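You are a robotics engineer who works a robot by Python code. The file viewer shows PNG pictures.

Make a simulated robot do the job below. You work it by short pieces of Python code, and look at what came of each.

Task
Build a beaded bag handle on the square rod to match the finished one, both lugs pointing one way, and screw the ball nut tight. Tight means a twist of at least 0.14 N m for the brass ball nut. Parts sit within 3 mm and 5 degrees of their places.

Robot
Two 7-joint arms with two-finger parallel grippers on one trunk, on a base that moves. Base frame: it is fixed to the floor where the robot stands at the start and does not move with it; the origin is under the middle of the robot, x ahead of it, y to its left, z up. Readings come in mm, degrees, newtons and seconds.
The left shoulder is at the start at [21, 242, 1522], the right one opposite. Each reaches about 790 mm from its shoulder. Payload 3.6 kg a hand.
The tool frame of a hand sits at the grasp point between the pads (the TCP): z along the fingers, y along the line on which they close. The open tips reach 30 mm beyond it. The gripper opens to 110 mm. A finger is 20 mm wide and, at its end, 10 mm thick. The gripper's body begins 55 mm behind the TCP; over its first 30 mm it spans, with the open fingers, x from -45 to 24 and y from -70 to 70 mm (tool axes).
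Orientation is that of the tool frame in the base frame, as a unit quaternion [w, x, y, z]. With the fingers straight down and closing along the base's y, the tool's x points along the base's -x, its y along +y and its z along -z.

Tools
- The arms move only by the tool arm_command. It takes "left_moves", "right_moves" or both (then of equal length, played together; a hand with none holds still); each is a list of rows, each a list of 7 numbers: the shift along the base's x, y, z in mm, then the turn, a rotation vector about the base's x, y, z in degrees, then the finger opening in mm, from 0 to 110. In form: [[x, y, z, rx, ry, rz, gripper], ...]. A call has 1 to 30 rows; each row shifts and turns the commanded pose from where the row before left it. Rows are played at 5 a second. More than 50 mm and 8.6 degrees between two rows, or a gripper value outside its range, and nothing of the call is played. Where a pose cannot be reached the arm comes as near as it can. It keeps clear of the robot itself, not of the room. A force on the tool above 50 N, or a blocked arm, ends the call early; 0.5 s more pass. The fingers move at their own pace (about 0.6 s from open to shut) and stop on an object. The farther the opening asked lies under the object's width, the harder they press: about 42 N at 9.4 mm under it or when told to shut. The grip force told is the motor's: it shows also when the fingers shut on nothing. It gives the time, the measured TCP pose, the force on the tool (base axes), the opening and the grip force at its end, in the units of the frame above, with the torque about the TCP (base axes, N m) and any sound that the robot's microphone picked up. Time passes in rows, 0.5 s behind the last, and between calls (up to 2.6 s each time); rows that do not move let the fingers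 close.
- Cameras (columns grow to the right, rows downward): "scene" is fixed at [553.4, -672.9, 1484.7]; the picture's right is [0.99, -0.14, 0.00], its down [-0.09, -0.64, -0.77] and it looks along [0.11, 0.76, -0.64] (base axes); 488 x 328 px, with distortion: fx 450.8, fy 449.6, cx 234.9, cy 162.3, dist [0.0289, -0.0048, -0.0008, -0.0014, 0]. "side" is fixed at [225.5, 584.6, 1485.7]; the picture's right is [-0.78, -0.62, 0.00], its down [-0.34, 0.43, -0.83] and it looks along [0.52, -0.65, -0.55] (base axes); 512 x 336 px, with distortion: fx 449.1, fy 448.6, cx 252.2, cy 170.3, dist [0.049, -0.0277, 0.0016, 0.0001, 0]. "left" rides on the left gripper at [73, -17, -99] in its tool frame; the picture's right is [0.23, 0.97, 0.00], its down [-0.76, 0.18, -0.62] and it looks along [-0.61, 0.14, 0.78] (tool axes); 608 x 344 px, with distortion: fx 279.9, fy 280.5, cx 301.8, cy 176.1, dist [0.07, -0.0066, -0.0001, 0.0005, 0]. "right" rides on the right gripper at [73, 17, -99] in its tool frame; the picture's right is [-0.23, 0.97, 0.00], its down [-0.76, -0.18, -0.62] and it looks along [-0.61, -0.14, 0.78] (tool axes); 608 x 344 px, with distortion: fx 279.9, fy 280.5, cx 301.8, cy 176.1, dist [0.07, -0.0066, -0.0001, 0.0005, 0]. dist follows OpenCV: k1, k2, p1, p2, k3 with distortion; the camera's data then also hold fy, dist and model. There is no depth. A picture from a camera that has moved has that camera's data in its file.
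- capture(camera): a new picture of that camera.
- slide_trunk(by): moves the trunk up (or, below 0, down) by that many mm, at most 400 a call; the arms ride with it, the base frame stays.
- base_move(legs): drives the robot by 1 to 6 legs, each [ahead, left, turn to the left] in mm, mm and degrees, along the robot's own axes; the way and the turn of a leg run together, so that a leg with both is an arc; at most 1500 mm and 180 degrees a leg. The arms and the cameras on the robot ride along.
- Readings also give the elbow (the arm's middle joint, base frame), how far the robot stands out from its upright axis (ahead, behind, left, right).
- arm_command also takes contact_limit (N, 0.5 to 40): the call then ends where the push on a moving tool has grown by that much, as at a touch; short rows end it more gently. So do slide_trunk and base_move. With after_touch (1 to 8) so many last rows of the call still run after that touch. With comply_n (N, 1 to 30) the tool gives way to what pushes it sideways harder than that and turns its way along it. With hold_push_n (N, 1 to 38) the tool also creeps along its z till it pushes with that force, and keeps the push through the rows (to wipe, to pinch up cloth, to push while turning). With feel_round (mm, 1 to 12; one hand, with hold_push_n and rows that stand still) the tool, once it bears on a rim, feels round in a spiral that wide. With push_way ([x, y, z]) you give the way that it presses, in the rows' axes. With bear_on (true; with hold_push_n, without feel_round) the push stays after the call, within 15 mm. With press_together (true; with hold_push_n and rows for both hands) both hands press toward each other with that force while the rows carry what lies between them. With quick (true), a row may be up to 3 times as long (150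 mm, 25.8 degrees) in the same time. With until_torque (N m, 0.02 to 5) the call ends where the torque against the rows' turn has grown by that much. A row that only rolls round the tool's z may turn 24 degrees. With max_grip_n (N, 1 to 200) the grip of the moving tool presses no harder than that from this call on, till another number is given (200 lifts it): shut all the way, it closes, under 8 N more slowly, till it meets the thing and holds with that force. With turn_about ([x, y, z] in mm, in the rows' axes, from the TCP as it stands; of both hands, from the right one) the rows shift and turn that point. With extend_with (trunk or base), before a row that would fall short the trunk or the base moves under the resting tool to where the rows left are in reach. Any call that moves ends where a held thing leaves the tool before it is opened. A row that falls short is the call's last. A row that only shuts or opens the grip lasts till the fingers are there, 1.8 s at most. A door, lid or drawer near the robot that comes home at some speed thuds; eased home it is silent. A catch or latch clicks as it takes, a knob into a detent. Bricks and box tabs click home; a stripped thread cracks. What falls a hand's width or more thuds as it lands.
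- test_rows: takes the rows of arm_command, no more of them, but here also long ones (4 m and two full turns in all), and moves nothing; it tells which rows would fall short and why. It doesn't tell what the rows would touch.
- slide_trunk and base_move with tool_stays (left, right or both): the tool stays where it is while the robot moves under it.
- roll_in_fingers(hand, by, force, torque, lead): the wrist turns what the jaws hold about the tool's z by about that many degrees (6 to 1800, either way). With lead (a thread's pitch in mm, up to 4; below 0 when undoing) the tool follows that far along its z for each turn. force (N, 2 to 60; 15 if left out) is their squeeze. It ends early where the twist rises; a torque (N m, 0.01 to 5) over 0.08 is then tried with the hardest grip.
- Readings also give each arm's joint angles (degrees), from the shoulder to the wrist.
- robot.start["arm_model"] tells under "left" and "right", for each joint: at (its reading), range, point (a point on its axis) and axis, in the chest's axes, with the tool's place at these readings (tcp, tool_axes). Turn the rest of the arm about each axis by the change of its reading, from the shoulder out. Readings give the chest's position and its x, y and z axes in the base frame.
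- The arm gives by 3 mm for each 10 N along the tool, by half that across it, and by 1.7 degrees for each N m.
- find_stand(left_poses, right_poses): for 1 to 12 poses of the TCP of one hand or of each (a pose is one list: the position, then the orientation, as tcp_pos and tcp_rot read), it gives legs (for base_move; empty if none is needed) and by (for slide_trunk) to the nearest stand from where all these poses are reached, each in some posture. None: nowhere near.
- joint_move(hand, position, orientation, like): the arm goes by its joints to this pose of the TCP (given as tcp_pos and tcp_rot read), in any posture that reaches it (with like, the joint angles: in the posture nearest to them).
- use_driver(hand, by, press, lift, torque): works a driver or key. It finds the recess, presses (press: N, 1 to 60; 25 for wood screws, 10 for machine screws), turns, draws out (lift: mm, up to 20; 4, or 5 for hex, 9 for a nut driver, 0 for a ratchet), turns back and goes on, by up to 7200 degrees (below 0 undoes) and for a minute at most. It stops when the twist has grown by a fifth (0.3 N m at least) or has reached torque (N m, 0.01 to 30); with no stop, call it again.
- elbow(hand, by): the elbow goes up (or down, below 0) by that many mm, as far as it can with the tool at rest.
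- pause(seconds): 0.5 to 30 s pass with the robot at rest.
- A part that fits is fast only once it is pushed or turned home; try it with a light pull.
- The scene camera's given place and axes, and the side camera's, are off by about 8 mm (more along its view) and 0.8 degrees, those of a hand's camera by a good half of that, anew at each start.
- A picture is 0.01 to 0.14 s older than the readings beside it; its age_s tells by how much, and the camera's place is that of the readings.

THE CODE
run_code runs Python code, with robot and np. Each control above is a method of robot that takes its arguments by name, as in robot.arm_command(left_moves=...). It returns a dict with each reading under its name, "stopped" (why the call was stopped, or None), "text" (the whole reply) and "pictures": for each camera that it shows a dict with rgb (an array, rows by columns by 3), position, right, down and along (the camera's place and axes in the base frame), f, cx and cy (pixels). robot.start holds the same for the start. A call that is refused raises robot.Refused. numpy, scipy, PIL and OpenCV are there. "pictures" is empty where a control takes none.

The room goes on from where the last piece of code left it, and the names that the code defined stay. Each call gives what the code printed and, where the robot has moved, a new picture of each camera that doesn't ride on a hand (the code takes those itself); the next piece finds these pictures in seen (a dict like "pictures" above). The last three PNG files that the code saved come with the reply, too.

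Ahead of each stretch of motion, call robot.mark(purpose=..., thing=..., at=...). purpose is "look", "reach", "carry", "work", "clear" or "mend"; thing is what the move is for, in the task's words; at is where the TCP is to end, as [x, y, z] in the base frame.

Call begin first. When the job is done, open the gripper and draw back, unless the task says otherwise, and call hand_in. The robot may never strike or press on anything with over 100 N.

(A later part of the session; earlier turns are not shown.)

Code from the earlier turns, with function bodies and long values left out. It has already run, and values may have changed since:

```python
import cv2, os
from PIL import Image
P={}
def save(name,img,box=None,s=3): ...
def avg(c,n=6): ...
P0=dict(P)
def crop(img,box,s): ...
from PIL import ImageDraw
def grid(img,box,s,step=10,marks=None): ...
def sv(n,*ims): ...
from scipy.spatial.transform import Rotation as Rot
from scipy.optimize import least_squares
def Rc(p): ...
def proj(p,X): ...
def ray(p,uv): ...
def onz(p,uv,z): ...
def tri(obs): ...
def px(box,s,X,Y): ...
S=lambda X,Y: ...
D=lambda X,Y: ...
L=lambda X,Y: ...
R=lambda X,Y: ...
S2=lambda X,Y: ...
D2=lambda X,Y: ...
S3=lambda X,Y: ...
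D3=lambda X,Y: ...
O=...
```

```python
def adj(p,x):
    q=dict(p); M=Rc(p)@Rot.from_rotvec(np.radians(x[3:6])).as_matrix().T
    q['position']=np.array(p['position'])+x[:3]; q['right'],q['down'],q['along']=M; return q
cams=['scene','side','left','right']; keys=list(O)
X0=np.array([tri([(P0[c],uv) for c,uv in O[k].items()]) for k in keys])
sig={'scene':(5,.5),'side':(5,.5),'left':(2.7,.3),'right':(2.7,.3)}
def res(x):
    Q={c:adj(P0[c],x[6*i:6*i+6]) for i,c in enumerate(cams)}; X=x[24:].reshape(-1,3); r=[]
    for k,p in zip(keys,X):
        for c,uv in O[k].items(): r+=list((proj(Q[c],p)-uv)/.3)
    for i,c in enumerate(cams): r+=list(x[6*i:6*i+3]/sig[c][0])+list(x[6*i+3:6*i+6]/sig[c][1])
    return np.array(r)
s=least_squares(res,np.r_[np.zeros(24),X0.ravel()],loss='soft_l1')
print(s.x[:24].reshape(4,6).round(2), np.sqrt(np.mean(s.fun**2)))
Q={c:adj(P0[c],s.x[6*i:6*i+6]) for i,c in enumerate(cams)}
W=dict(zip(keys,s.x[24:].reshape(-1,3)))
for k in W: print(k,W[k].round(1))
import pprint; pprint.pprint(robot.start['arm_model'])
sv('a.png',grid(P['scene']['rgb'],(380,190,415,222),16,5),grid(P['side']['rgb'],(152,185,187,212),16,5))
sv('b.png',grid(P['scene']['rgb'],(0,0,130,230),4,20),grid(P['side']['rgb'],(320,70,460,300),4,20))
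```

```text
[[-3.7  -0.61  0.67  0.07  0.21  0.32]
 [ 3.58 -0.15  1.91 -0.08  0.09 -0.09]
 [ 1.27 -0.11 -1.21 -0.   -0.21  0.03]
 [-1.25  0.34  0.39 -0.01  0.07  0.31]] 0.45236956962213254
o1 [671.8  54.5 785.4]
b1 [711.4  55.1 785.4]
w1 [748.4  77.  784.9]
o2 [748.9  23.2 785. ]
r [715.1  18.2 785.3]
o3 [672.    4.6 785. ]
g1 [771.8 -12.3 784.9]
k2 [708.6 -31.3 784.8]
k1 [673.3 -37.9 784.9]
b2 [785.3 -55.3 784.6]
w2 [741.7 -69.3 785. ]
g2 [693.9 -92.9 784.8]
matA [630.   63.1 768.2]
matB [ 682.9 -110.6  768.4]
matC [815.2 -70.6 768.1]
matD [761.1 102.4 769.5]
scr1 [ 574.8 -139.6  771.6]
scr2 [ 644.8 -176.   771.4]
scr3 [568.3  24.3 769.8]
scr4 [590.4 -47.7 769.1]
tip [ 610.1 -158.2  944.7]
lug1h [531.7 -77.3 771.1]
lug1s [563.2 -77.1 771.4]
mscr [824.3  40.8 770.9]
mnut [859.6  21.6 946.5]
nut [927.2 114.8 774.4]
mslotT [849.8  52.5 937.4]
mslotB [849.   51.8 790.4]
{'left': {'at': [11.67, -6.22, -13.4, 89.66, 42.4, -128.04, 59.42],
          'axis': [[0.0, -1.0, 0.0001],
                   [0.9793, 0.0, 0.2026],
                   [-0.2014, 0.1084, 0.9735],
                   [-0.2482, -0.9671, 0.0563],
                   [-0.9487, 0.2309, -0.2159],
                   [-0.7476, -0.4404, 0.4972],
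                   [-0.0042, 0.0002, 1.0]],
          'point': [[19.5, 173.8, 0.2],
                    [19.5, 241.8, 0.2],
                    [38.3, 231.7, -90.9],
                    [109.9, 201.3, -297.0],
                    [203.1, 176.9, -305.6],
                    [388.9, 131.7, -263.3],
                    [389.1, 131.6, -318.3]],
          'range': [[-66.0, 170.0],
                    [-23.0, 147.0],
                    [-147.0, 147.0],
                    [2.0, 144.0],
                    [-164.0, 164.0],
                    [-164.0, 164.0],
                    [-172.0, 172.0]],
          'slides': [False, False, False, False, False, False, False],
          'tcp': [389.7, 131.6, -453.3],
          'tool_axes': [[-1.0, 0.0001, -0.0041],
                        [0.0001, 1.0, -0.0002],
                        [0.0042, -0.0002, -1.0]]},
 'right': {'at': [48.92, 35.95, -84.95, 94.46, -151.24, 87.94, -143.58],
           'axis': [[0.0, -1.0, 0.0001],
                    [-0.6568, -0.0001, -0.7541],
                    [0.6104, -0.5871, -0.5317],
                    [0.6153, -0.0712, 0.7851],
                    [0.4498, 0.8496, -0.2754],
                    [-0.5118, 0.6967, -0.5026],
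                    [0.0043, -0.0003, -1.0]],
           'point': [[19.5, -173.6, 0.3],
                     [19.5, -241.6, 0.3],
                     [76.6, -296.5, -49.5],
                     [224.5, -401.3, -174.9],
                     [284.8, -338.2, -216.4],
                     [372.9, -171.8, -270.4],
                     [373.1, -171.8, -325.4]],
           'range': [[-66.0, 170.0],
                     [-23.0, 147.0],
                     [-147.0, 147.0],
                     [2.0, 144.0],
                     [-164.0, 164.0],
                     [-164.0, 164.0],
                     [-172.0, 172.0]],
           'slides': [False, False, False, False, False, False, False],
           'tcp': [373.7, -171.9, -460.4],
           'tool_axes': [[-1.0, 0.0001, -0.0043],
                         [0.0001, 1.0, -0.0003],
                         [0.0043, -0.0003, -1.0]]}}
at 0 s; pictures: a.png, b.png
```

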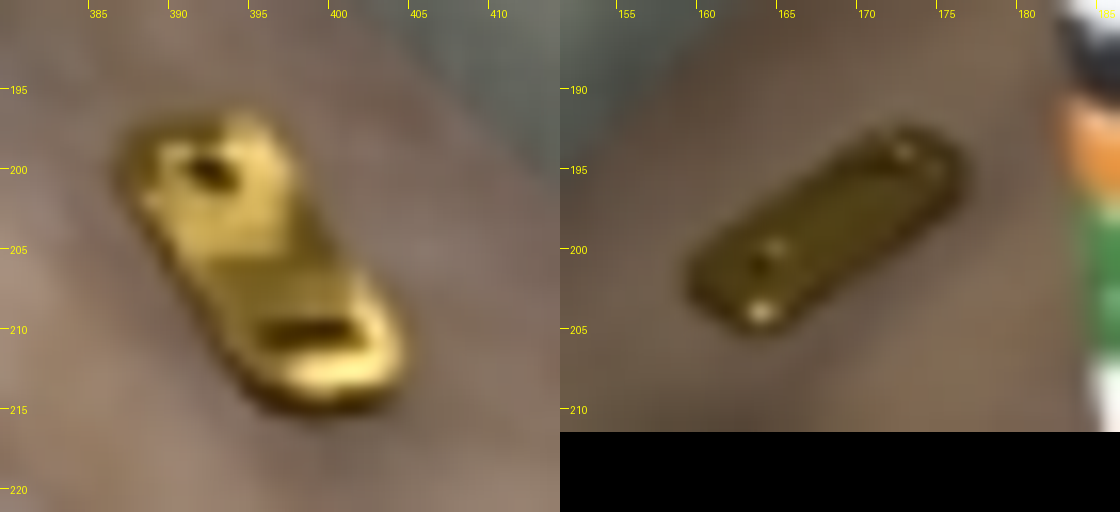

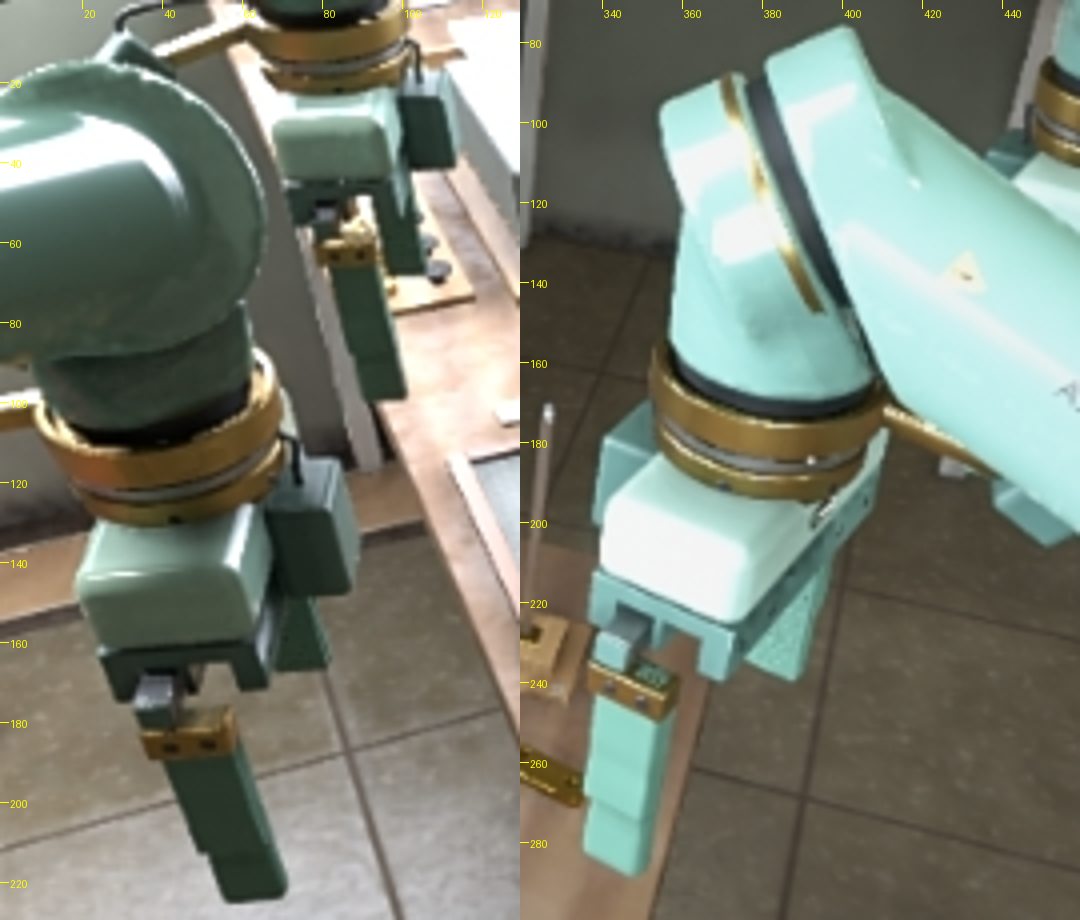

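```python
ZT=766.5
h2=tri([(Q['scene'],(392.3,200.2)),(Q['side'],(164.3,200.6))]); s2=tri([(Q['scene'],(398.8,210.3)),(Q['side'],(172.3,194.8))])
print('lug2',h2,s2,onz(Q['scene'],(392.3,200.2),770.5),onz(Q['scene'],(398.8,210.3),770.5))
print('far right corner',onz(Q['scene'],(458,243),ZT),onz(Q['side'],(176,172),ZT))
print('near corner',onz(Q['right'],(254,152),ZT),'edge',onz(Q['scene'],(186,322),ZT),onz(Q['scene'],(105,125),ZT))
print('far edge',onz(Q['scene'],(310,113),ZT),onz(Q['scene'],(232,35),ZT))
print('sill',tri([(Q['scene'],(356,71)),(Q['side'],(84,181))]),tri([(Q['scene'],(372,66)),(Q['side'],(62,175))]))
def quat(yaw,tilt=0):
    # tool z down, tool x toward azimuth yaw
    a=np.radians(yaw); x=np.array([np.cos(a),np.sin(a),0]); z=np.array([0,0,-1.]); M=np.c_[x,np.cross(z,x),z]
    q=(Rot.from_matrix(M)*Rot.from_rotvec([0,np.radians(tilt),0])).as_quat(); return [q[3],q[0],q[1],q[2]]
print(quat(180))
poses=[[560,-77,797]+quat(180),[610,-158,1010]+quat(-73),[601,-128,820]+quat(-73),[748,77,800]+quat(-73),[915,-85,797]+quat(-85),[927,115,800]+quat(-73)]
for sub in [poses,poses[:5],poses[:4]]:
    r=robot.find_stand(right_poses=sub); print({k:v for k,v in r.items() if k in('legs','by','text')})
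r=robot.find_stand(right_poses=poses[:5],left_poses=[[927,115,800]+quat(180),[610,-158,1000]+quat(180)]); print(r['text'])
```

```text
lug2 [991.47809616  -7.64419649 771.32804303] [993.87256301 -38.48560607 770.75061096] [991.95108524  -6.8990467  770.5       ] [993.45340366 -38.64216766 770.5       ]
far right corner [1076.46945316 -138.81745864  766.5       ] [1072.22919123 -125.08512479  766.5       ]
near corner [ 536.2517979  -290.57385194  766.5       ] edge [ 519.57886269 -240.91165524  766.5       ] [329.28529393 385.66002034 766.5       ]
far edge [903.25593295 365.64167672 766.5       ] [750.40030743 915.28175802 766.5       ]
sill [948.58403332 215.45469588 975.6612345 ] [994.38431385 232.55215769 977.80212086]
[np.float64(0.0), np.float64(6.123233995736766e-17), np.float64(1.0), np.float64(0.0)]
{'text': 'legs: [[225.0, 150.0, 0.0], [0.0, 0.0, 60.0]]\nby: -400.0', 'legs': [[225.0, 150.0, 0.0], [0.0, 0.0, 60.0]], 'by': -400.0}
{'text': 'legs: [[225.0, 0.0, 0.0], [0.0, 0.0, 15.0]]\nby: -400.0', 'legs': [[225.0, 0.0, 0.0], [0.0, 0.0, 15.0]], 'by': -400.0}
{'text': 'legs: [[225.0, 150.0, 0.0]]\nby: -400.0', 'legs': [[225.0, 150.0, 0.0]], 'by': -400.0}
legs: None
by: None
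at 0 s; pictures: scene, side
```

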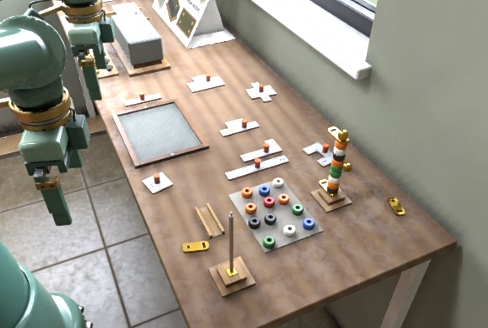

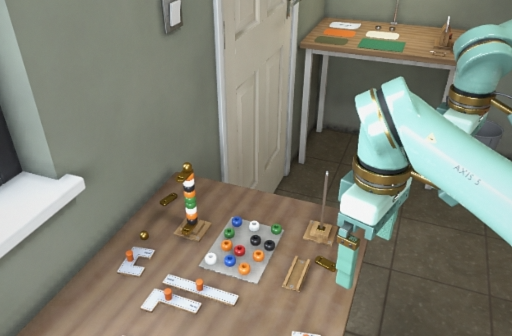

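```python
p0=np.array(robot.start['right_tcp_pos'])
for x in [500,550,600,650,700,750,800,850,900,950]:
    d=np.array([x,-242,797])-p0
    r=robot.test_rows(right_moves=[list(d)+[0,0,0,110]])
    f=robot.find_stand(right_poses=[[x,-242,797]+quat(180)])
    print(x,r['text'].replace('\n',' | '),'||',f['legs'],f['by'])
```

```text
500 right hand would fall short: row 1 (row 1: joint 7 at its end (1 is at the shoulder); short by 128.0 mm and 0.0 degrees; the last pose is in reach with the trunk moved by -250.0 mm; with extend_with the robot looks for a place from which the rows are in reach) || [] -400.0
550 right hand would fall short: row 1 (row 1: joint 7 at its end (1 is at the shoulder); short by 160.0 mm and 0.0 degrees; the last pose is in reach with the trunk moved by -300.0 mm; with extend_with the robot looks for a place from which the rows are in reach) || [] -400.0
600 right hand would fall short: row 1 (row 1: joint 7 at its end (1 is at the shoulder); short by 196.0 mm and 0.0 degrees; the last pose is in reach with the trunk moved by -350.0 mm; with extend_with the robot looks for a place from which the rows are in reach) || [] -500.0
650 right hand would fall short: row 1 (row 1: joint 7 at its end (1 is at the shoulder); short by 235.0 mm and 0.0 degrees; the last pose is in reach with the trunk moved by -450.0 mm; with extend_with the robot looks for a place from which the rows are in reach) || [] -600.0
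700 right hand would fall short: row 1 (row 1: joint 7 at its end (1 is at the shoulder); short by 271.0 mm and 0.0 degrees; the last pose is in reach with the trunk moved by -550.0 mm; with extend_with the robot looks for a place from which the rows are in reach) || [[150.0, 0.0, 0.0]] -400.0
750 right hand would fall short: row 1 (row 1: joint 7 at its end (1 is at the shoulder); short by 312.0 mm and 0.0 degrees; the last pose is in reach with the trunk moved by -550.0 mm; with extend_with the robot looks for a place from which the rows are in reach) || [[150.0, 0.0, 0.0]] -500.0
800 right hand would fall short: row 1 (row 1: joint 7 at its end (1 is at the shoulder); short by 355.0 mm and 0.0 degrees; no clear posture reaches the last pose from here; it does with the base 300.0 mm ahead and 0.0 to the left and the trunk moved by -300.0; with extend_with the robot looks for a place from which the rows are in reach) || [[150.0, 0.0, 0.0]] -600.0
850 right hand would fall short: row 1 (row 1: joint 7 at its end (1 is at the shoulder); short by 398.0 mm and 0.0 degrees; no clear posture reaches the last pose from here; it does with the base 300.0 mm ahead and 0.0 to the left and the trunk moved by -300.0; with extend_with the robot looks for a place from which the rows are in reach) || [[300.0, 0.0, 0.0]] -400.0
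900 right hand would fall short: row 1 (row 1: joint 7 at its end (1 is at the shoulder); short by 442.0 mm and 0.0 degrees; no clear posture reaches the last pose from here; it does with the base 450.0 mm ahead and 0.0 to the left and the trunk moved by -300.0; with extend_with the robot looks for a place from which the rows are in reach) || [[225.0, 0.0, 0.0], [0.0, 0.0, 15.0]] -500.0
950 right hand would fall short: row 1 (row 1: joint 7 at its end (1 is at the shoulder); short by 486.0 mm and 0.0 degrees; no clear posture reaches the last pose from here; it does with the base 450.0 mm ahead and 0.0 to the left and the trunk moved by -300.0; with extend_with the robot looks for a place from which the rows are in reach) || [[375.0, 0.0, 0.0], [0.0, 0.0, 15.0]] -400.0
at 0 s; pictures: scene, side
```

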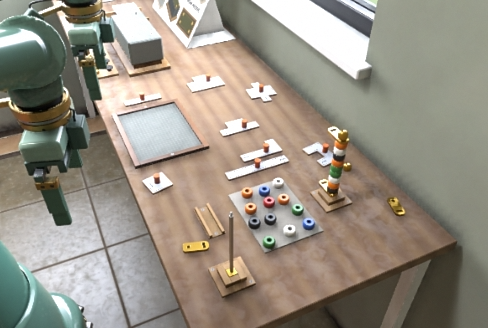

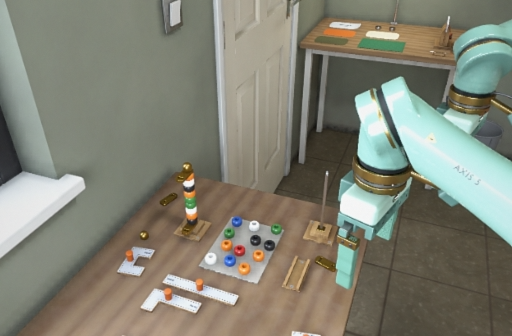

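```python
sv('a.png',grid(P['scene']['rgb'],(0,0,488,328),3,20))
sv('b.png',grid(P['side']['rgb'],(0,0,512,336),3,20))
sv('c.png',grid(P['right']['rgb'],(0,0,608,344),2,20))
TH=np.radians(17); U=np.array([np.cos(TH),np.sin(TH)]); V=np.array([-np.sin(TH),np.cos(TH)])
uv=lambda X:np.round([X[:2]@U,X[:2]@V])
for n,c,p in [('base edge','scene',(88,322)),('base edge','scene',(65,297)),('rug','right',(75,262)),('rug','right',(2,222)),('leg','right',(12,156)),('tleg','right',(297,48)),('door','side',(285,190)),('door2','side',(298,163)),('t2leg','side',(303,165)),('t2leg','side',(443,192)),('bin','side',(490,165))]:
    X=onz(Q[c],p,0); print(n,X.round(),uv(X))
for X in [(0,0,0),(300,0,0),(0,-300,0),(300,0,300),(0,0,760),(150,0,760),(0,0,1200)]: print(X,proj(Q['scene'],X).round())
```

```text
base edge [139. 270.   0.] [212. 217.]
base edge [ 42. 388.   0.] [154. 359.]
rug [ 1571. -1984.     0.] [  923. -2356.]
rug [ 1144. -2090.     0.] [  483. -2334.]
leg [  775. -1672.     0.] [  253. -1825.]
tleg [ 583. -239.    0.] [ 488. -399.]
door [ 1356. -1135.     0.] [  965. -1482.]
door2 [ 1456. -1417.     0.] [  978. -1781.]
t2leg [ 1420. -1417.     0.] [  943. -1770.]
t2leg [  661. -1670.     0.] [  144. -1790.]
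bin [  538. -2124.     0.] [ -106. -2189.]
(0, 0, 0) [ 31. 407.]
(300, 0, 0) [130. 393.]
(0, -300, 0) [  5. 531.]
(300, 0, 300) [114. 345.]
(0, 0, 760) [-79. 249.]
(150, 0, 760) [  0. 241.]
(0, 0, 1200) [-225.   46.]
at 0 s; pictures: a.png, b.png, c.png
```

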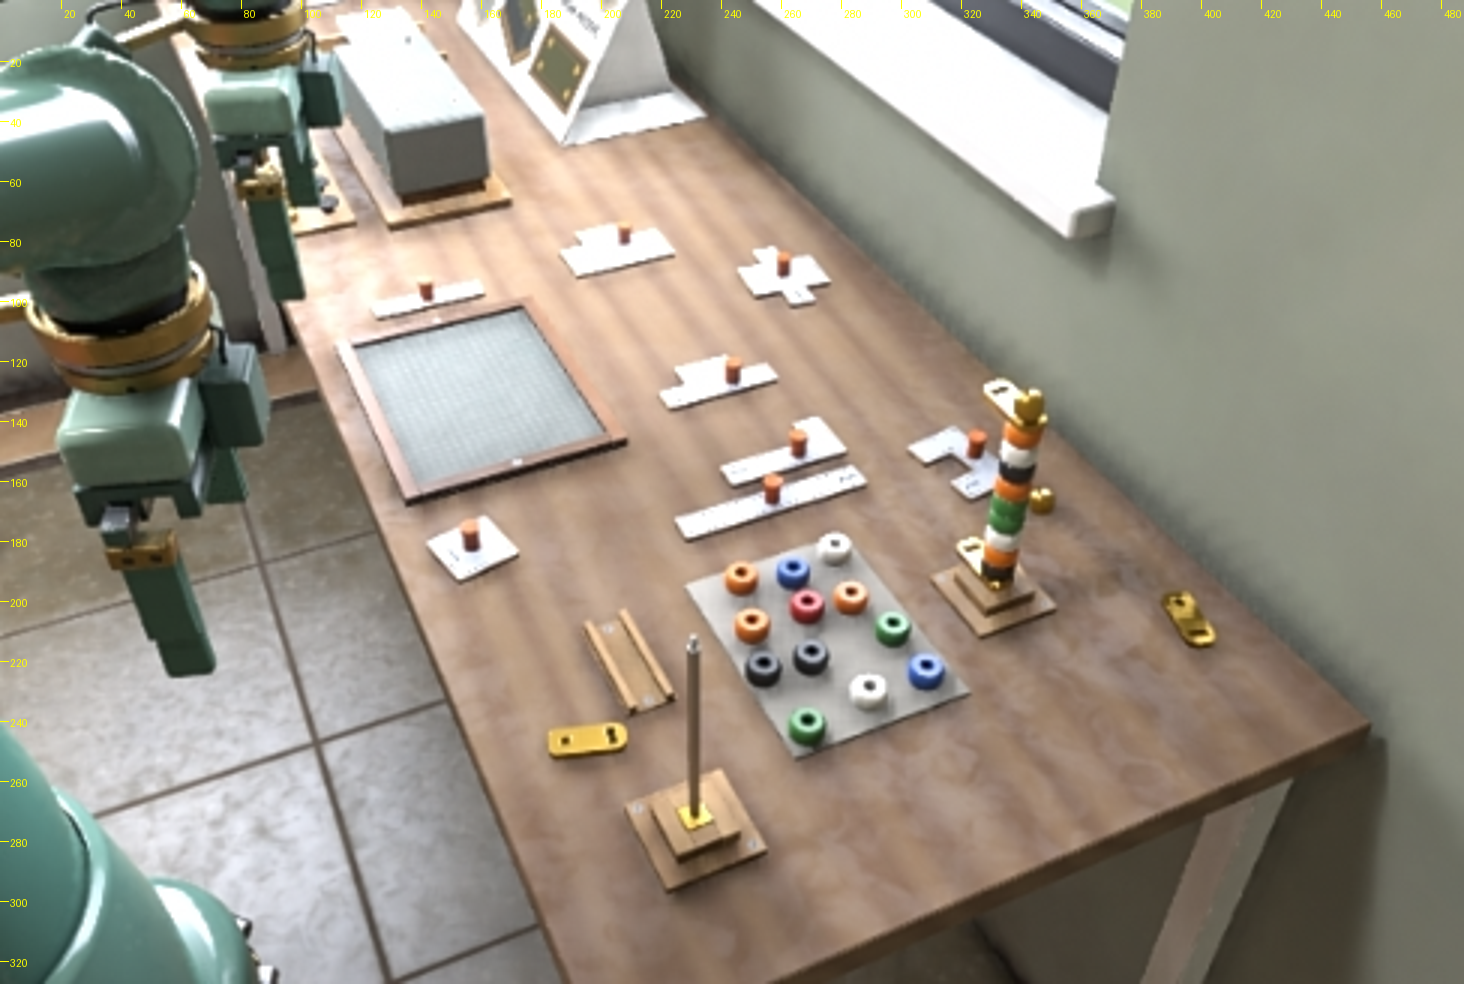

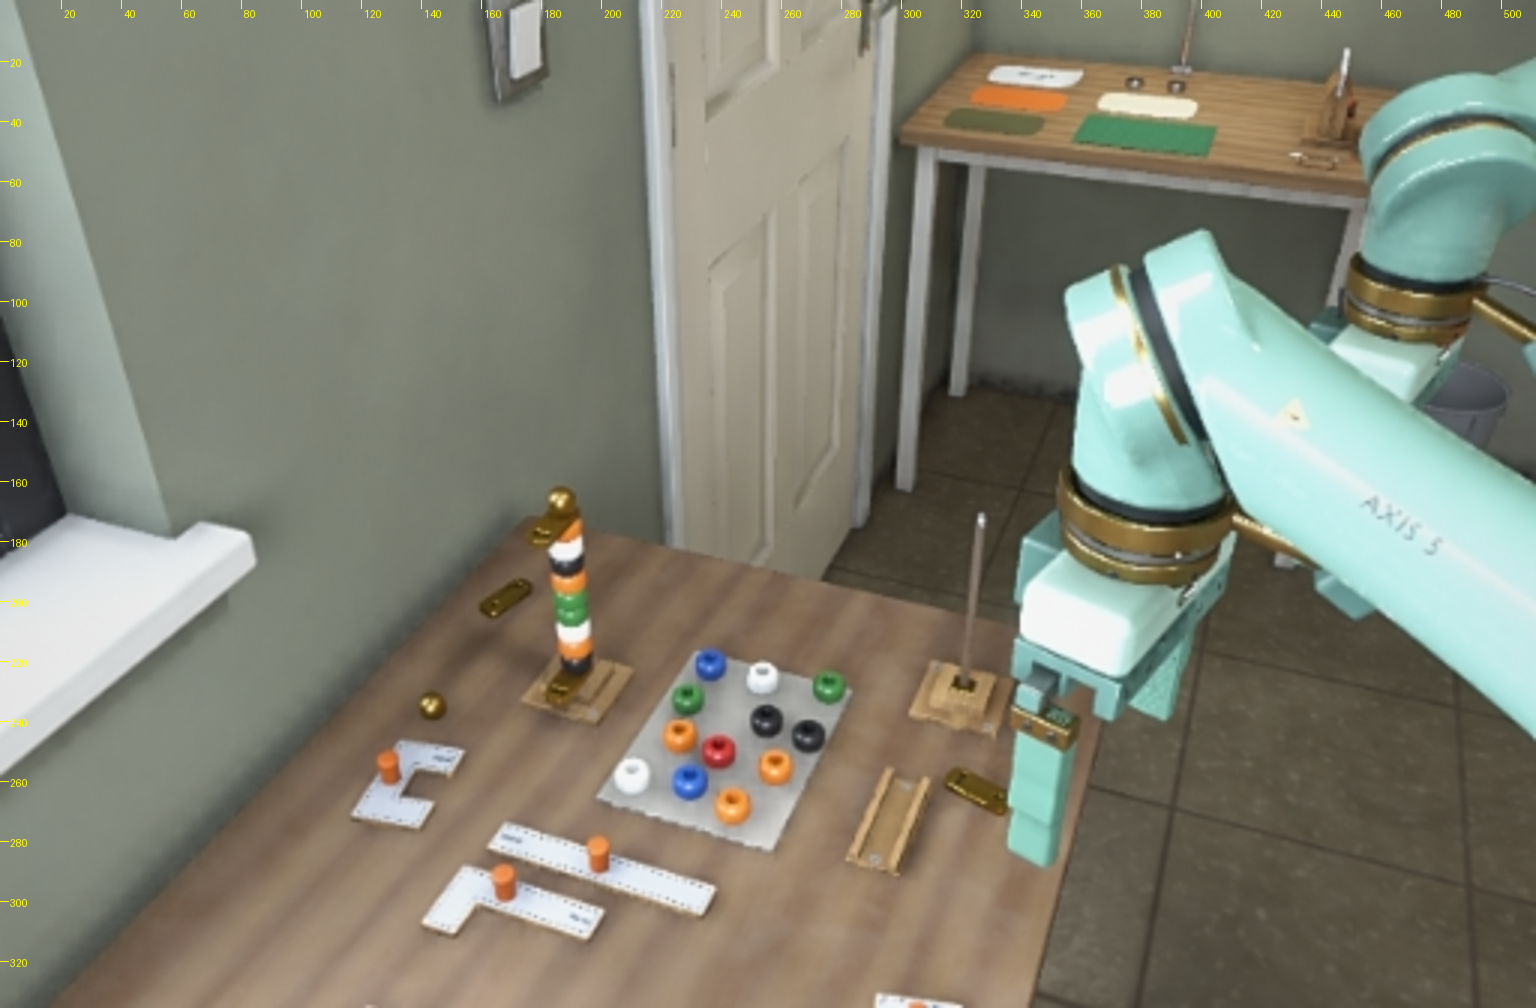

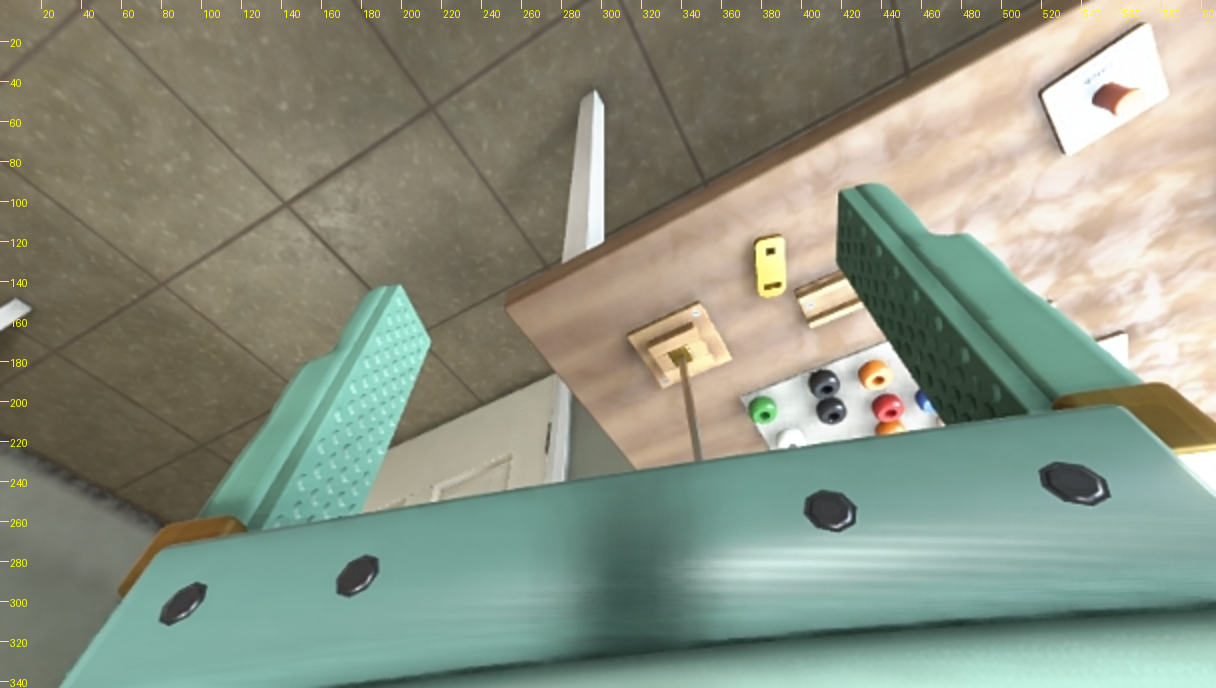

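```python
def Rq(q): return Rot.from_quat([q[1],q[2],q[3],q[0]]).as_matrix()
def toolcam(p,pos,q):
    Rm=Rq(q); t=dict(p); t['position']=(np.array(p['position'])-pos)@Rm
    for k in('right','down','along'): t[k]=np.array(p[k])@Rm
    return t
TC=toolcam(P0['right'],robot.start['right_tcp_pos'],robot.start['right_tcp_rot']); print({k:TC[k] for k in('position','right','down','along')})
print('body corners',onz(TC,[(80,273),(562,202),(300,240)],-55))
print('tips',onz(TC,[(200,143),(215,171),(419,95),(418,130)],30))
print('floor-wall',[uv(onz(Q['scene'],p,0)) for p in [(328,310),(340,326)]],[uv(onz(Q['side'],p,0)) for p in [(292,165),(308,130)]])
sv('a.png',grid(P['scene']['rgb'],(335,40,385,95),12,5),grid(P['side']['rgb'],(45,160,95,215),12,5))
sv('b.png',grid(P['right']['rgb'],(165,130,235,200),10,5),grid(P['right']['rgb'],(395,80,465,150),10,5))
sv('c.png',grid(P['scene']['rgb'],(300,220,488,328),7,10))
```

```text
{'position': array([ 72.56345484,  18.34516345, -99.        ]), 'right': array([-2.29946742e-01,  9.73142053e-01, -1.00000000e-04]), 'down': array([-0.76064188, -0.17982164, -0.6236    ]), 'along': array([-0.60701439, -0.14341431,  0.7817    ])}
body corners [[ 20.24670596 -53.68149966 -55.        ]
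 [ 19.47330109  60.75219695 -55.        ]
 [ 19.07122186   5.25311057 -55.        ]]
tips [[  6.87028625 -53.05689974  30.        ]
 [-12.41353761 -53.24714115  30.        ]
 [  7.2509089   59.79132371  30.        ]
 [-11.87784585  59.87904603  30.        ]]
floor-wall [array([1021., -105.]), array([1024., -177.])] [array([ 1006., -1745.]), array([ 1036., -2216.])]
at 0 s; pictures: a.png, b.png, c.png
```

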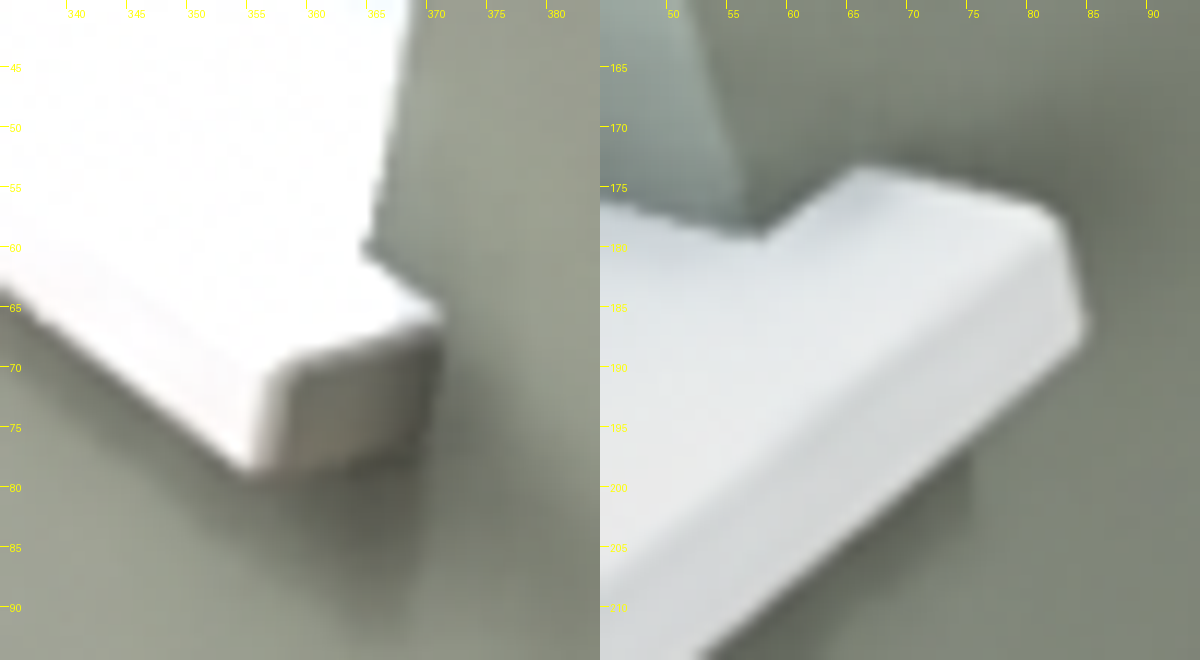

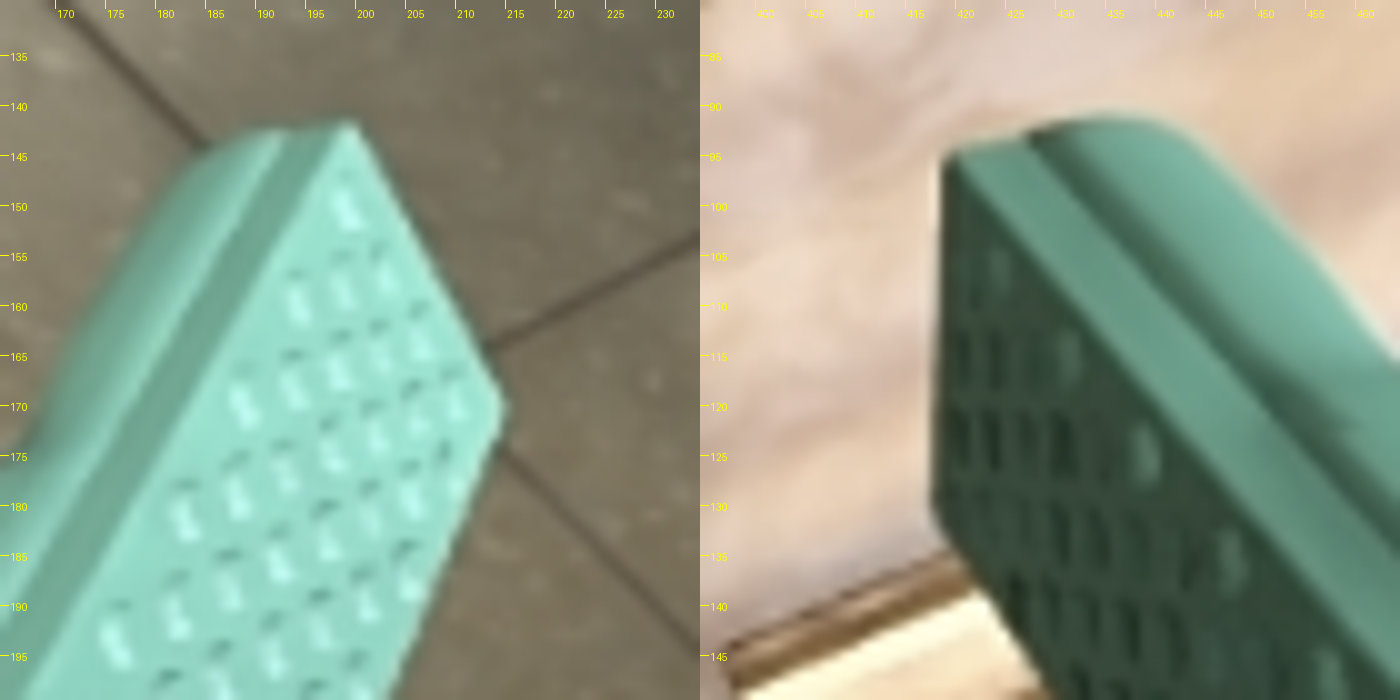

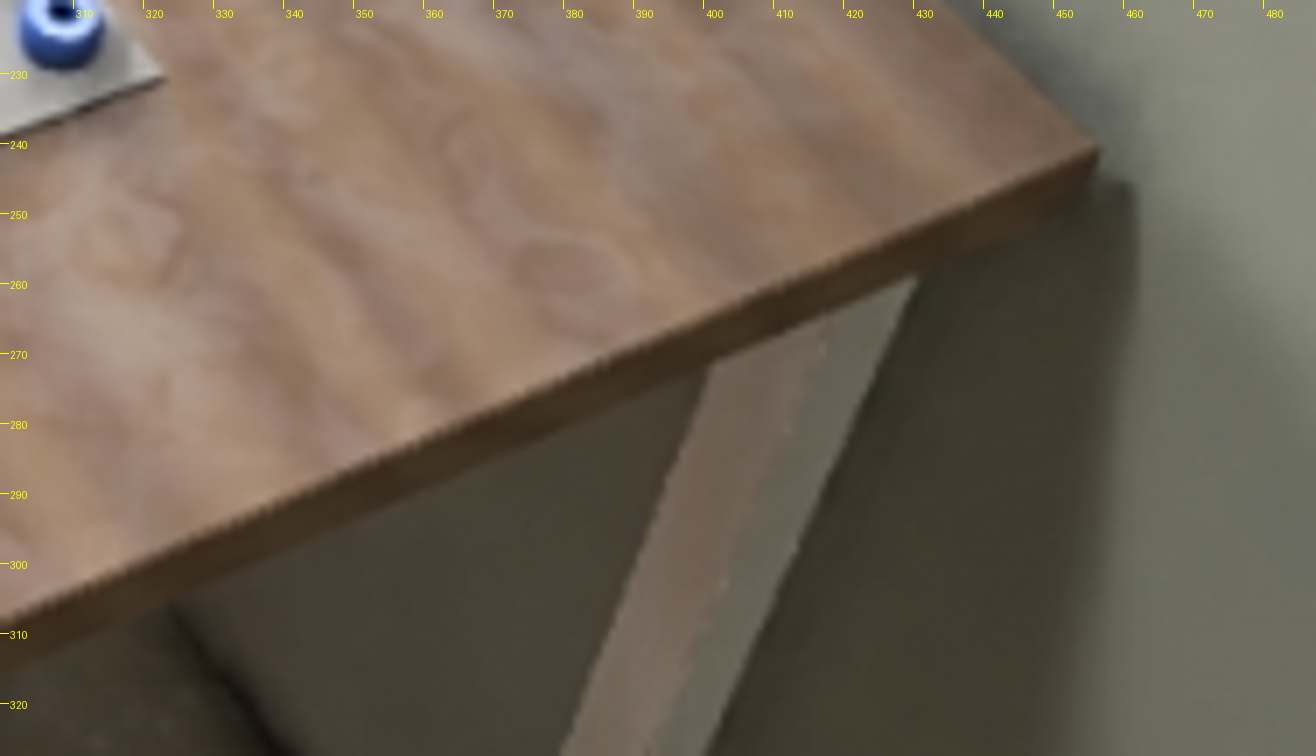

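```python
for a,b in [((364.7,60.3),(58,179.3)),((371.3,65.5),(66,173.2)),((355.5,79),(85,187.5))]:
    X=tri([(Q['scene'],a),(Q['side'],b)]); print(X.round(1),uv(X),proj(Q['scene'],X)-a)
print([uv(onz(Q['scene'],p,0)) for p in [(324,307),(341,327)]], uv(onz(Q['scene'],(456.5,240.5),ZT)))
for k in W: print(k,uv(W[k]),end='; ')
print(uv(h2),uv(s2))
AM=robot.start['arm_model']
def fk(hand,qd,full=False):
    m=AM[hand]; Rm=np.eye(3); t=np.zeros(3); pts=[]; axs=[]
    for a,p,q0,q in zip(m['axis'],m['point'],m['at'],qd):
        a=np.array(a);a=a/np.linalg.norm(a);p=np.array(p)
        pts.append(Rm@p+t); axs.append(Rm@a)
        Rj=Rot.from_rotvec(a*np.radians(q-q0)).as_matrix()
        t=t+Rm@(p-Rj@p); Rm=Rm@Rj
    pos=Rm@np.array(m['tcp'])+t; M=Rm@np.array(m['tool_axes']).T
    return (pos,M,np.array(pts),np.array(axs)) if full else (pos,M)
pos,M,pts,axs=fk('right',AM['right']['at'],True)
print(np.linalg.norm(pts[3]-pts[1]),np.linalg.norm(pts[5]-pts[3]))
for e in [2,10,30,60,90,120,144]:
    q=list(AM['right']['at']);q[3]=e; _,_,pp,_=fk('right',q,True); print(e,np.linalg.norm(pp[5]-pp[1]).round())
print([np.degrees(np.arccos(axs[i]@axs[i+1])).round() for i in range(6)])
```

```text
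[980.7 249.3 983.7] [1011.  -48.] [-0.2578133   0.32022988]
[989.1 226.6 981.9] [1012.  -73.] [-0.06743908  0.08289048]
[951.5 214.5 956.5] [973. -73.] [-0.02548425  0.02929953]
[array([1014.,  -89.]), array([1025., -181.])] [ 991. -441.]
o1 [ 658. -144.]; b1 [ 696. -155.]; w1 [ 738. -145.]; o2 [ 723. -197.]; r [ 689. -192.]; o3 [ 644. -192.]; g1 [ 735. -237.]; k2 [ 669. -237.]; k1 [ 633. -233.]; b2 [ 735. -282.]; w2 [ 689. -283.]; g2 [ 636. -292.]; matA [ 621. -124.]; matB [ 621. -305.]; matC [ 759. -306.]; matD [ 758. -125.]; scr1 [ 509. -302.]; scr2 [ 565. -357.]; scr3 [ 551. -143.]; scr4 [ 551. -218.]; tip [ 537. -330.]; lug1h [ 486. -229.]; lug1s [ 516. -238.]; mscr [ 800. -202.]; mnut [ 828. -231.]; nut [ 920. -161.]; mslotT [ 828. -198.]; mslotB [ 827. -199.]; [ 946. -297.] [ 939. -327.]
313.4072909171068 289.50485315448515
2 601.0
10 603.0
30 595.0
60 549.0
90 466.0
120 351.0
144 242.0
[np.float64(90.0), np.float64(90.0), np.float64(90.0), np.float64(90.0), np.float64(60.0), np.float64(60.0)]
at 0 s; pictures: none, as the robot has not moved
```

```python
for p in [(0,243),(30,270),(52,293),(82,310),(88,325)]:
    d=ray(Q['scene'],p); o=Q['scene']['position']
    print(p,[(o+d*(y-o[1])/d[1]).round() for y in (-80,0,80)])
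for pos in [[1500,-242,797],[1150,0,797],[1000,400,900]]:
    print(pos,robot.find_stand(right_poses=[pos+quat(0)])['text'].replace('\n',' '))
lug1=[538,-77,797]; lug2=[992.5,-14,797]; nut=[927,115,801]; rodh=[610,-158,1010]; rodl=[610,-158,893]
for hand in ['left','right']:
  for name,ps in [('all',[lug1+quat(180),rodh+quat(-73),rodl+quat(-73),lug2+quat(-87),nut+quat(-73)]),('far',[rodh+quat(-73),lug2+quat(-87),nut+quat(-73)]),('near',[lug1+quat(180),rodh+quat(-73),rodl+quat(-73),[748,77,800]+quat(-73),[772,-12,800]+quat(-73)])]:
    print(hand,name,robot.find_stand(**{hand+'_poses':ps})['text'].replace('\n',' '))
sv('a.png',grid(P['scene']['rgb'],(0,220,140,328),8,10))
```

```text
(0, 243) [array([196., -80., 841.]), array([148.,   0., 755.]), array([100.,  80., 668.])]
(30, 270) [array([224., -80., 756.]), array([180.,   0., 657.]), array([136.,  80., 559.])]
(52, 293) [array([244., -80., 674.]), array([203.,   0., 564.]), array([162.,  80., 455.])]
(82, 310) [array([289., -80., 600.]), array([254.,   0., 481.]), array([219.,  80., 362.])]
(88, 325) [array([289., -80., 539.]), array([254.,   0., 411.]), array([219.,  80., 284.])]
[1500, -242, 797] legs: [[825.0, -450.0, 0.0], [0.0, 0.0, 60.0]] by: -500.0
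[1150, 0, 797] legs: [[825.0, -450.0, 0.0], [0.0, 0.0, 60.0]] by: -500.0
[1000, 400, 900] legs: [[300.0, 75.0, 0.0], [0.0, 0.0, 90.0]] by: -400.0
left all legs: [[300.0, 150.0, 0.0], [0.0, 0.0, -60.0]] by: -400.0
left far legs: [[300.0, -75.0, 0.0], [0.0, 0.0, -30.0]] by: -400.0
left near legs: [[225.0, -150.0, 0.0]] by: -400.0
right all legs: [[300.0, 75.0, 0.0], [0.0, 0.0, 90.0]] by: -400.0
right far legs: [[225.0, 0.0, 0.0], [0.0, 0.0, 60.0]] by: -500.0
right near legs: [[225.0, 150.0, 0.0]] by: -400.0
at 0 s; pictures: scene, side, a.png
```

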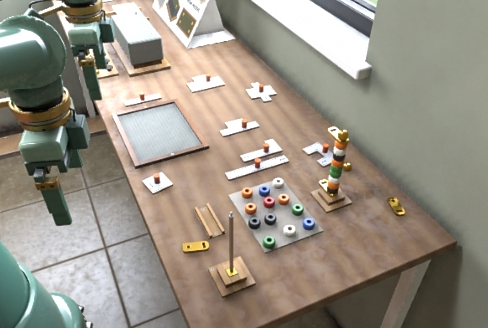

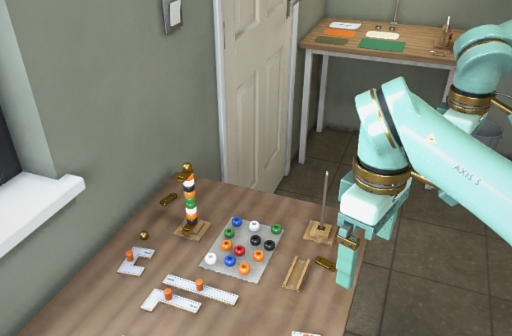

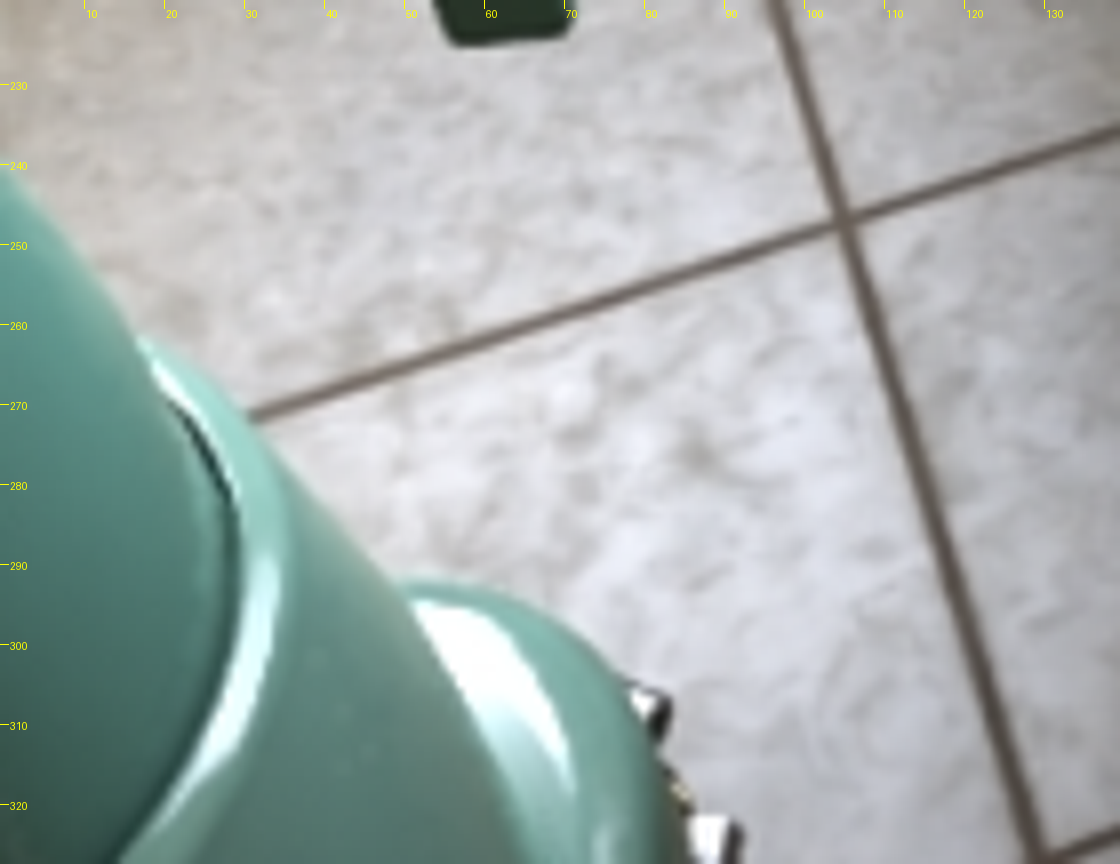

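```python
def Mof(yaw): return Rq(quat(yaw))
def ik(hand,pos,M,chest,CR,q0,ez=None):
    lo,hi=np.array(AM[hand]['range']).T
    def f(q):
        p,Mq,pts,_=fk(hand,q,True); r=list((CR@p+chest-pos)); r+=list(np.degrees(Rot.from_matrix(CR@Mq@M.T).as_rotvec())*3)
        if ez is not None: r.append(((CR@pts[3]+chest)[2]-ez)*.02)
        r+=list((q-q0)*.002); return r
    s=least_squares(f,np.clip(q0,lo+1,hi-1),bounds=(lo,hi)); p,Mq,pts,ax=fk(hand,s.x,True)
    return s.x,np.linalg.norm(s.fun[:6]),pts@CR.T+chest,ax@CR.T
def stand(u,v,head,z,fwd=5):
    xy=u*U+v*V; CR=Rot.from_euler('z',head,degrees=True).as_matrix(); return np.r_[xy,z]+CR@[fwd,0,0],CR
ch,CR=stand(255,40,-68,1222); ch2,_=stand(255,40,-68,1132,25); print(ch)
for seed in [np.array([30,60,-60,110,60,-90,0.]),np.array([30,60,-60,110,150,90,0.]),np.array([30,60,-60,110,-120,90,0.])]:
  print('seed',seed)
  for n,p,yaw,c,ez in [('lug1',lug1,180,ch,1100),('rodh',rodh,107,ch,1170),('rodl',rodl,107,ch,1130),('o1',[672,54,800],107,ch,1100),('g1',[772,-12,800],107,ch,1100),('lug2',lug2,93,ch2,1090),('nut',nut,107,ch2,1100)]:
    q,e,pts,ax=ik('left',np.array(p,float),Mof(yaw),c,CR,seed,ez); print(n,q.round(),round(e,1),'elbow',uv(pts[3]),pts[3][2].round(),'ax6',uv(ax[5]*100),ax[5][2].round(2))
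```

```text
[ 234.03587755  108.17105567 1222.        ]
seed [ 30.  60. -60. 110.  60. -90.   0.]
lug1 [  57.   51. -101.  119.   77.  -84.  169.] 0.0 elbow [ 737. -125.] 1100.0 ax6 [ 9. 86.] 0.5
rodh [  73.   55.  -73.  116.  123. -119.   95.] 0.0 elbow [ 753. -138.] 1170.0 ax6 [ 7. 86.] 0.5
rodl [ 63.  53. -82. 110. 101. -99.  83.] 0.0 elbow [ 745. -133.] 1130.0 ax6 [-11.  86.] 0.5
o1 [-28.  68. -11. 124.  74. -85.  56.] 0.0 elbow [781.  93.] 1100.0 ax6 [-48.  72.] 0.5
g1 [  5.  69. -32. 100.  87. -83.  41.] 0.0 elbow [786.  26.] 1100.0 ax6 [-66.  56.] 0.5
lug2 [ 71.  71. -96.  51. 124. -81. -18.] 0.0 elbow [795. -78.] 1089.0 ax6 [-86.  -7.] 0.5
nut [ 108.  102. -129.   86.  110.  -80.    4.] 0.0 elbow [805.  81.] 1101.0 ax6 [-86.   5.] 0.5
seed [ 30.  60. -60. 110. 150.  90.   0.]
lug1 [   4.   32.  -33.  119.  164.  128. -116.] 0.1 elbow [653.   7.] 952.0 ax6 [86. 13.] 0.5
rodh [ 107.   55. -147.  144.  164.   83.  -92.] 151.4 elbow [ 760. -132.] 1256.0 ax6 [ -1. -23.] 0.97
rodl [  31.   40.  -49.  119.  164.  135. -172.] 60.2 elbow [695. -92.] 1015.0 ax6 [75. 15.] 0.65
o1 [-66. 140. -15. 125. 164.  18. -41.] 23.7 elbow [ 724. -169.] 1291.0 ax6 [-62. -55.] 0.57
g1 [-66. 128.   0. 103. 100. -20.  36.] 14.3 elbow [ 759. -129.] 1274.0 ax6 [-70.  52.] 0.49
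lug2 [ 72.  71. -97.  51. 124. -80. -19.] 0.0 elbow [795. -78.] 1090.0 ax6 [-86.  -7.] 0.5
nut [ 107.  102. -129.   86.  110.  -80.    4.] 0.0 elbow [805.  81.] 1102.0 ax6 [-86.   5.] 0.5
seed [  30.   60.  -60.  110. -120.   90.    0.]
lug1 [  58.   51. -101.  119. -151.   84.  -59.] 0.0 elbow [ 737. -125.] 1100.0 ax6 [ 58. -64.] 0.5
rodh [  73.   55.  -73.  116. -138.  119. -166.] 0.0 elbow [ 753. -138.] 1170.0 ax6 [ 84. -21.] 0.5
rodl [  63.   53.  -82.  110. -140.   99. -158.] 0.0 elbow [ 745. -133.] 1130.0 ax6 [ 80. -32.] 0.5
o1 [ -27.   68.  -11.  124. -155.   84. -172.] 0.0 elbow [782.  92.] 1102.0 ax6 [ 86. -12.] 0.5
g1 [  63.   77. -104.  100. -122.   61. -172.] 0.1 elbow [802. -22.] 1172.0 ax6 [ 86. -12.] 0.5
lug2 [  72.   71.  -96.   51. -102.   81.  116.] 0.0 elbow [795. -78.] 1089.0 ax6 [55. 67.] 0.5
nut [ -30.  120.  -40.  101.  -90.   18. -172.] 44.0 elbow [786. -48.] 1242.0 ax6 [72. -5.] 0.69
at 0 s; pictures: none, as the robot has not moved
```

```python
robot.mark(purpose='reach',thing='first lug',at=[538,-77,797])
r=robot.base_move(legs=[[137,237,-68]]); print(r['text'])
VIEWS=[]
def look(n=4,tag=''):
    ps=[robot.capture(camera='left') for i in range(n)]
    p=dict(ps[-1]['pictures']['left']); p['rgb']=np.mean([q['pictures']['left']['rgb'].astype(float) for q in ps],0).round().astype(np.uint8)
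    p['tag']=tag
    for k in ('left_tcp_pos','left_tcp_rot','left_grip_width'):
        p[k]=ps[-1].get(k,r.get(k))
    VIEWS.append(p); return p
print(robot.capture(camera='left').keys())
p=look(tag='after drive'); sv('a.png',grid(p['rgb'],(0,0,608,344),2,20))
```

```text
clock: 3.4
left_tcp_pos: [497.6, -202.1, 1067.9]
left_tcp_rot: [-0.001, 0.563, 0.826, 0.001]
left_force: [0.7, 0.0, 0.0]
left_moment: [0.0, 0.0, -0.01]
left_grip_width: 110.0
left_gripper_force: 0.0
left_joint angles: [11.7, -6.3, -13.4, 89.6, 42.4, -128.1, 59.4]
left_elbow: [461.4, 83.3, 1222.5]
right_tcp_pos: [210.4, -297.3, 1060.6]
right_tcp_rot: [0.001, 0.562, 0.827, 0.0]
right_force: [-0.5, -0.6, 0.0]
right_moment: [0.03, -0.02, 0.01]
right_grip_width: 109.9
right_gripper_force: 0.1
right_joint angles: [48.9, 35.9, -85.0, 94.5, -151.2, 87.9, -143.6]
right_elbow: [-57.9, -243.5, 1347.2]
trunk travel left (down, up): [-635.0, 128.0]
robot x, y, heading: [233.9, 110.2, -68.4]
stands out: [449.0, 324.0, 300.0, 469.0]
chest position: [233.2, 110.4, 1522.5]
chest axes: [[0.3665, -0.9304, -0.0042], [0.9304, 0.3665, 0.0006], [0.001, -0.0041, 1.0]]
dict_keys(['stopped', 'text', 'taken', 'pictures'])
at 3 s; pictures: scene, side, a.png
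```

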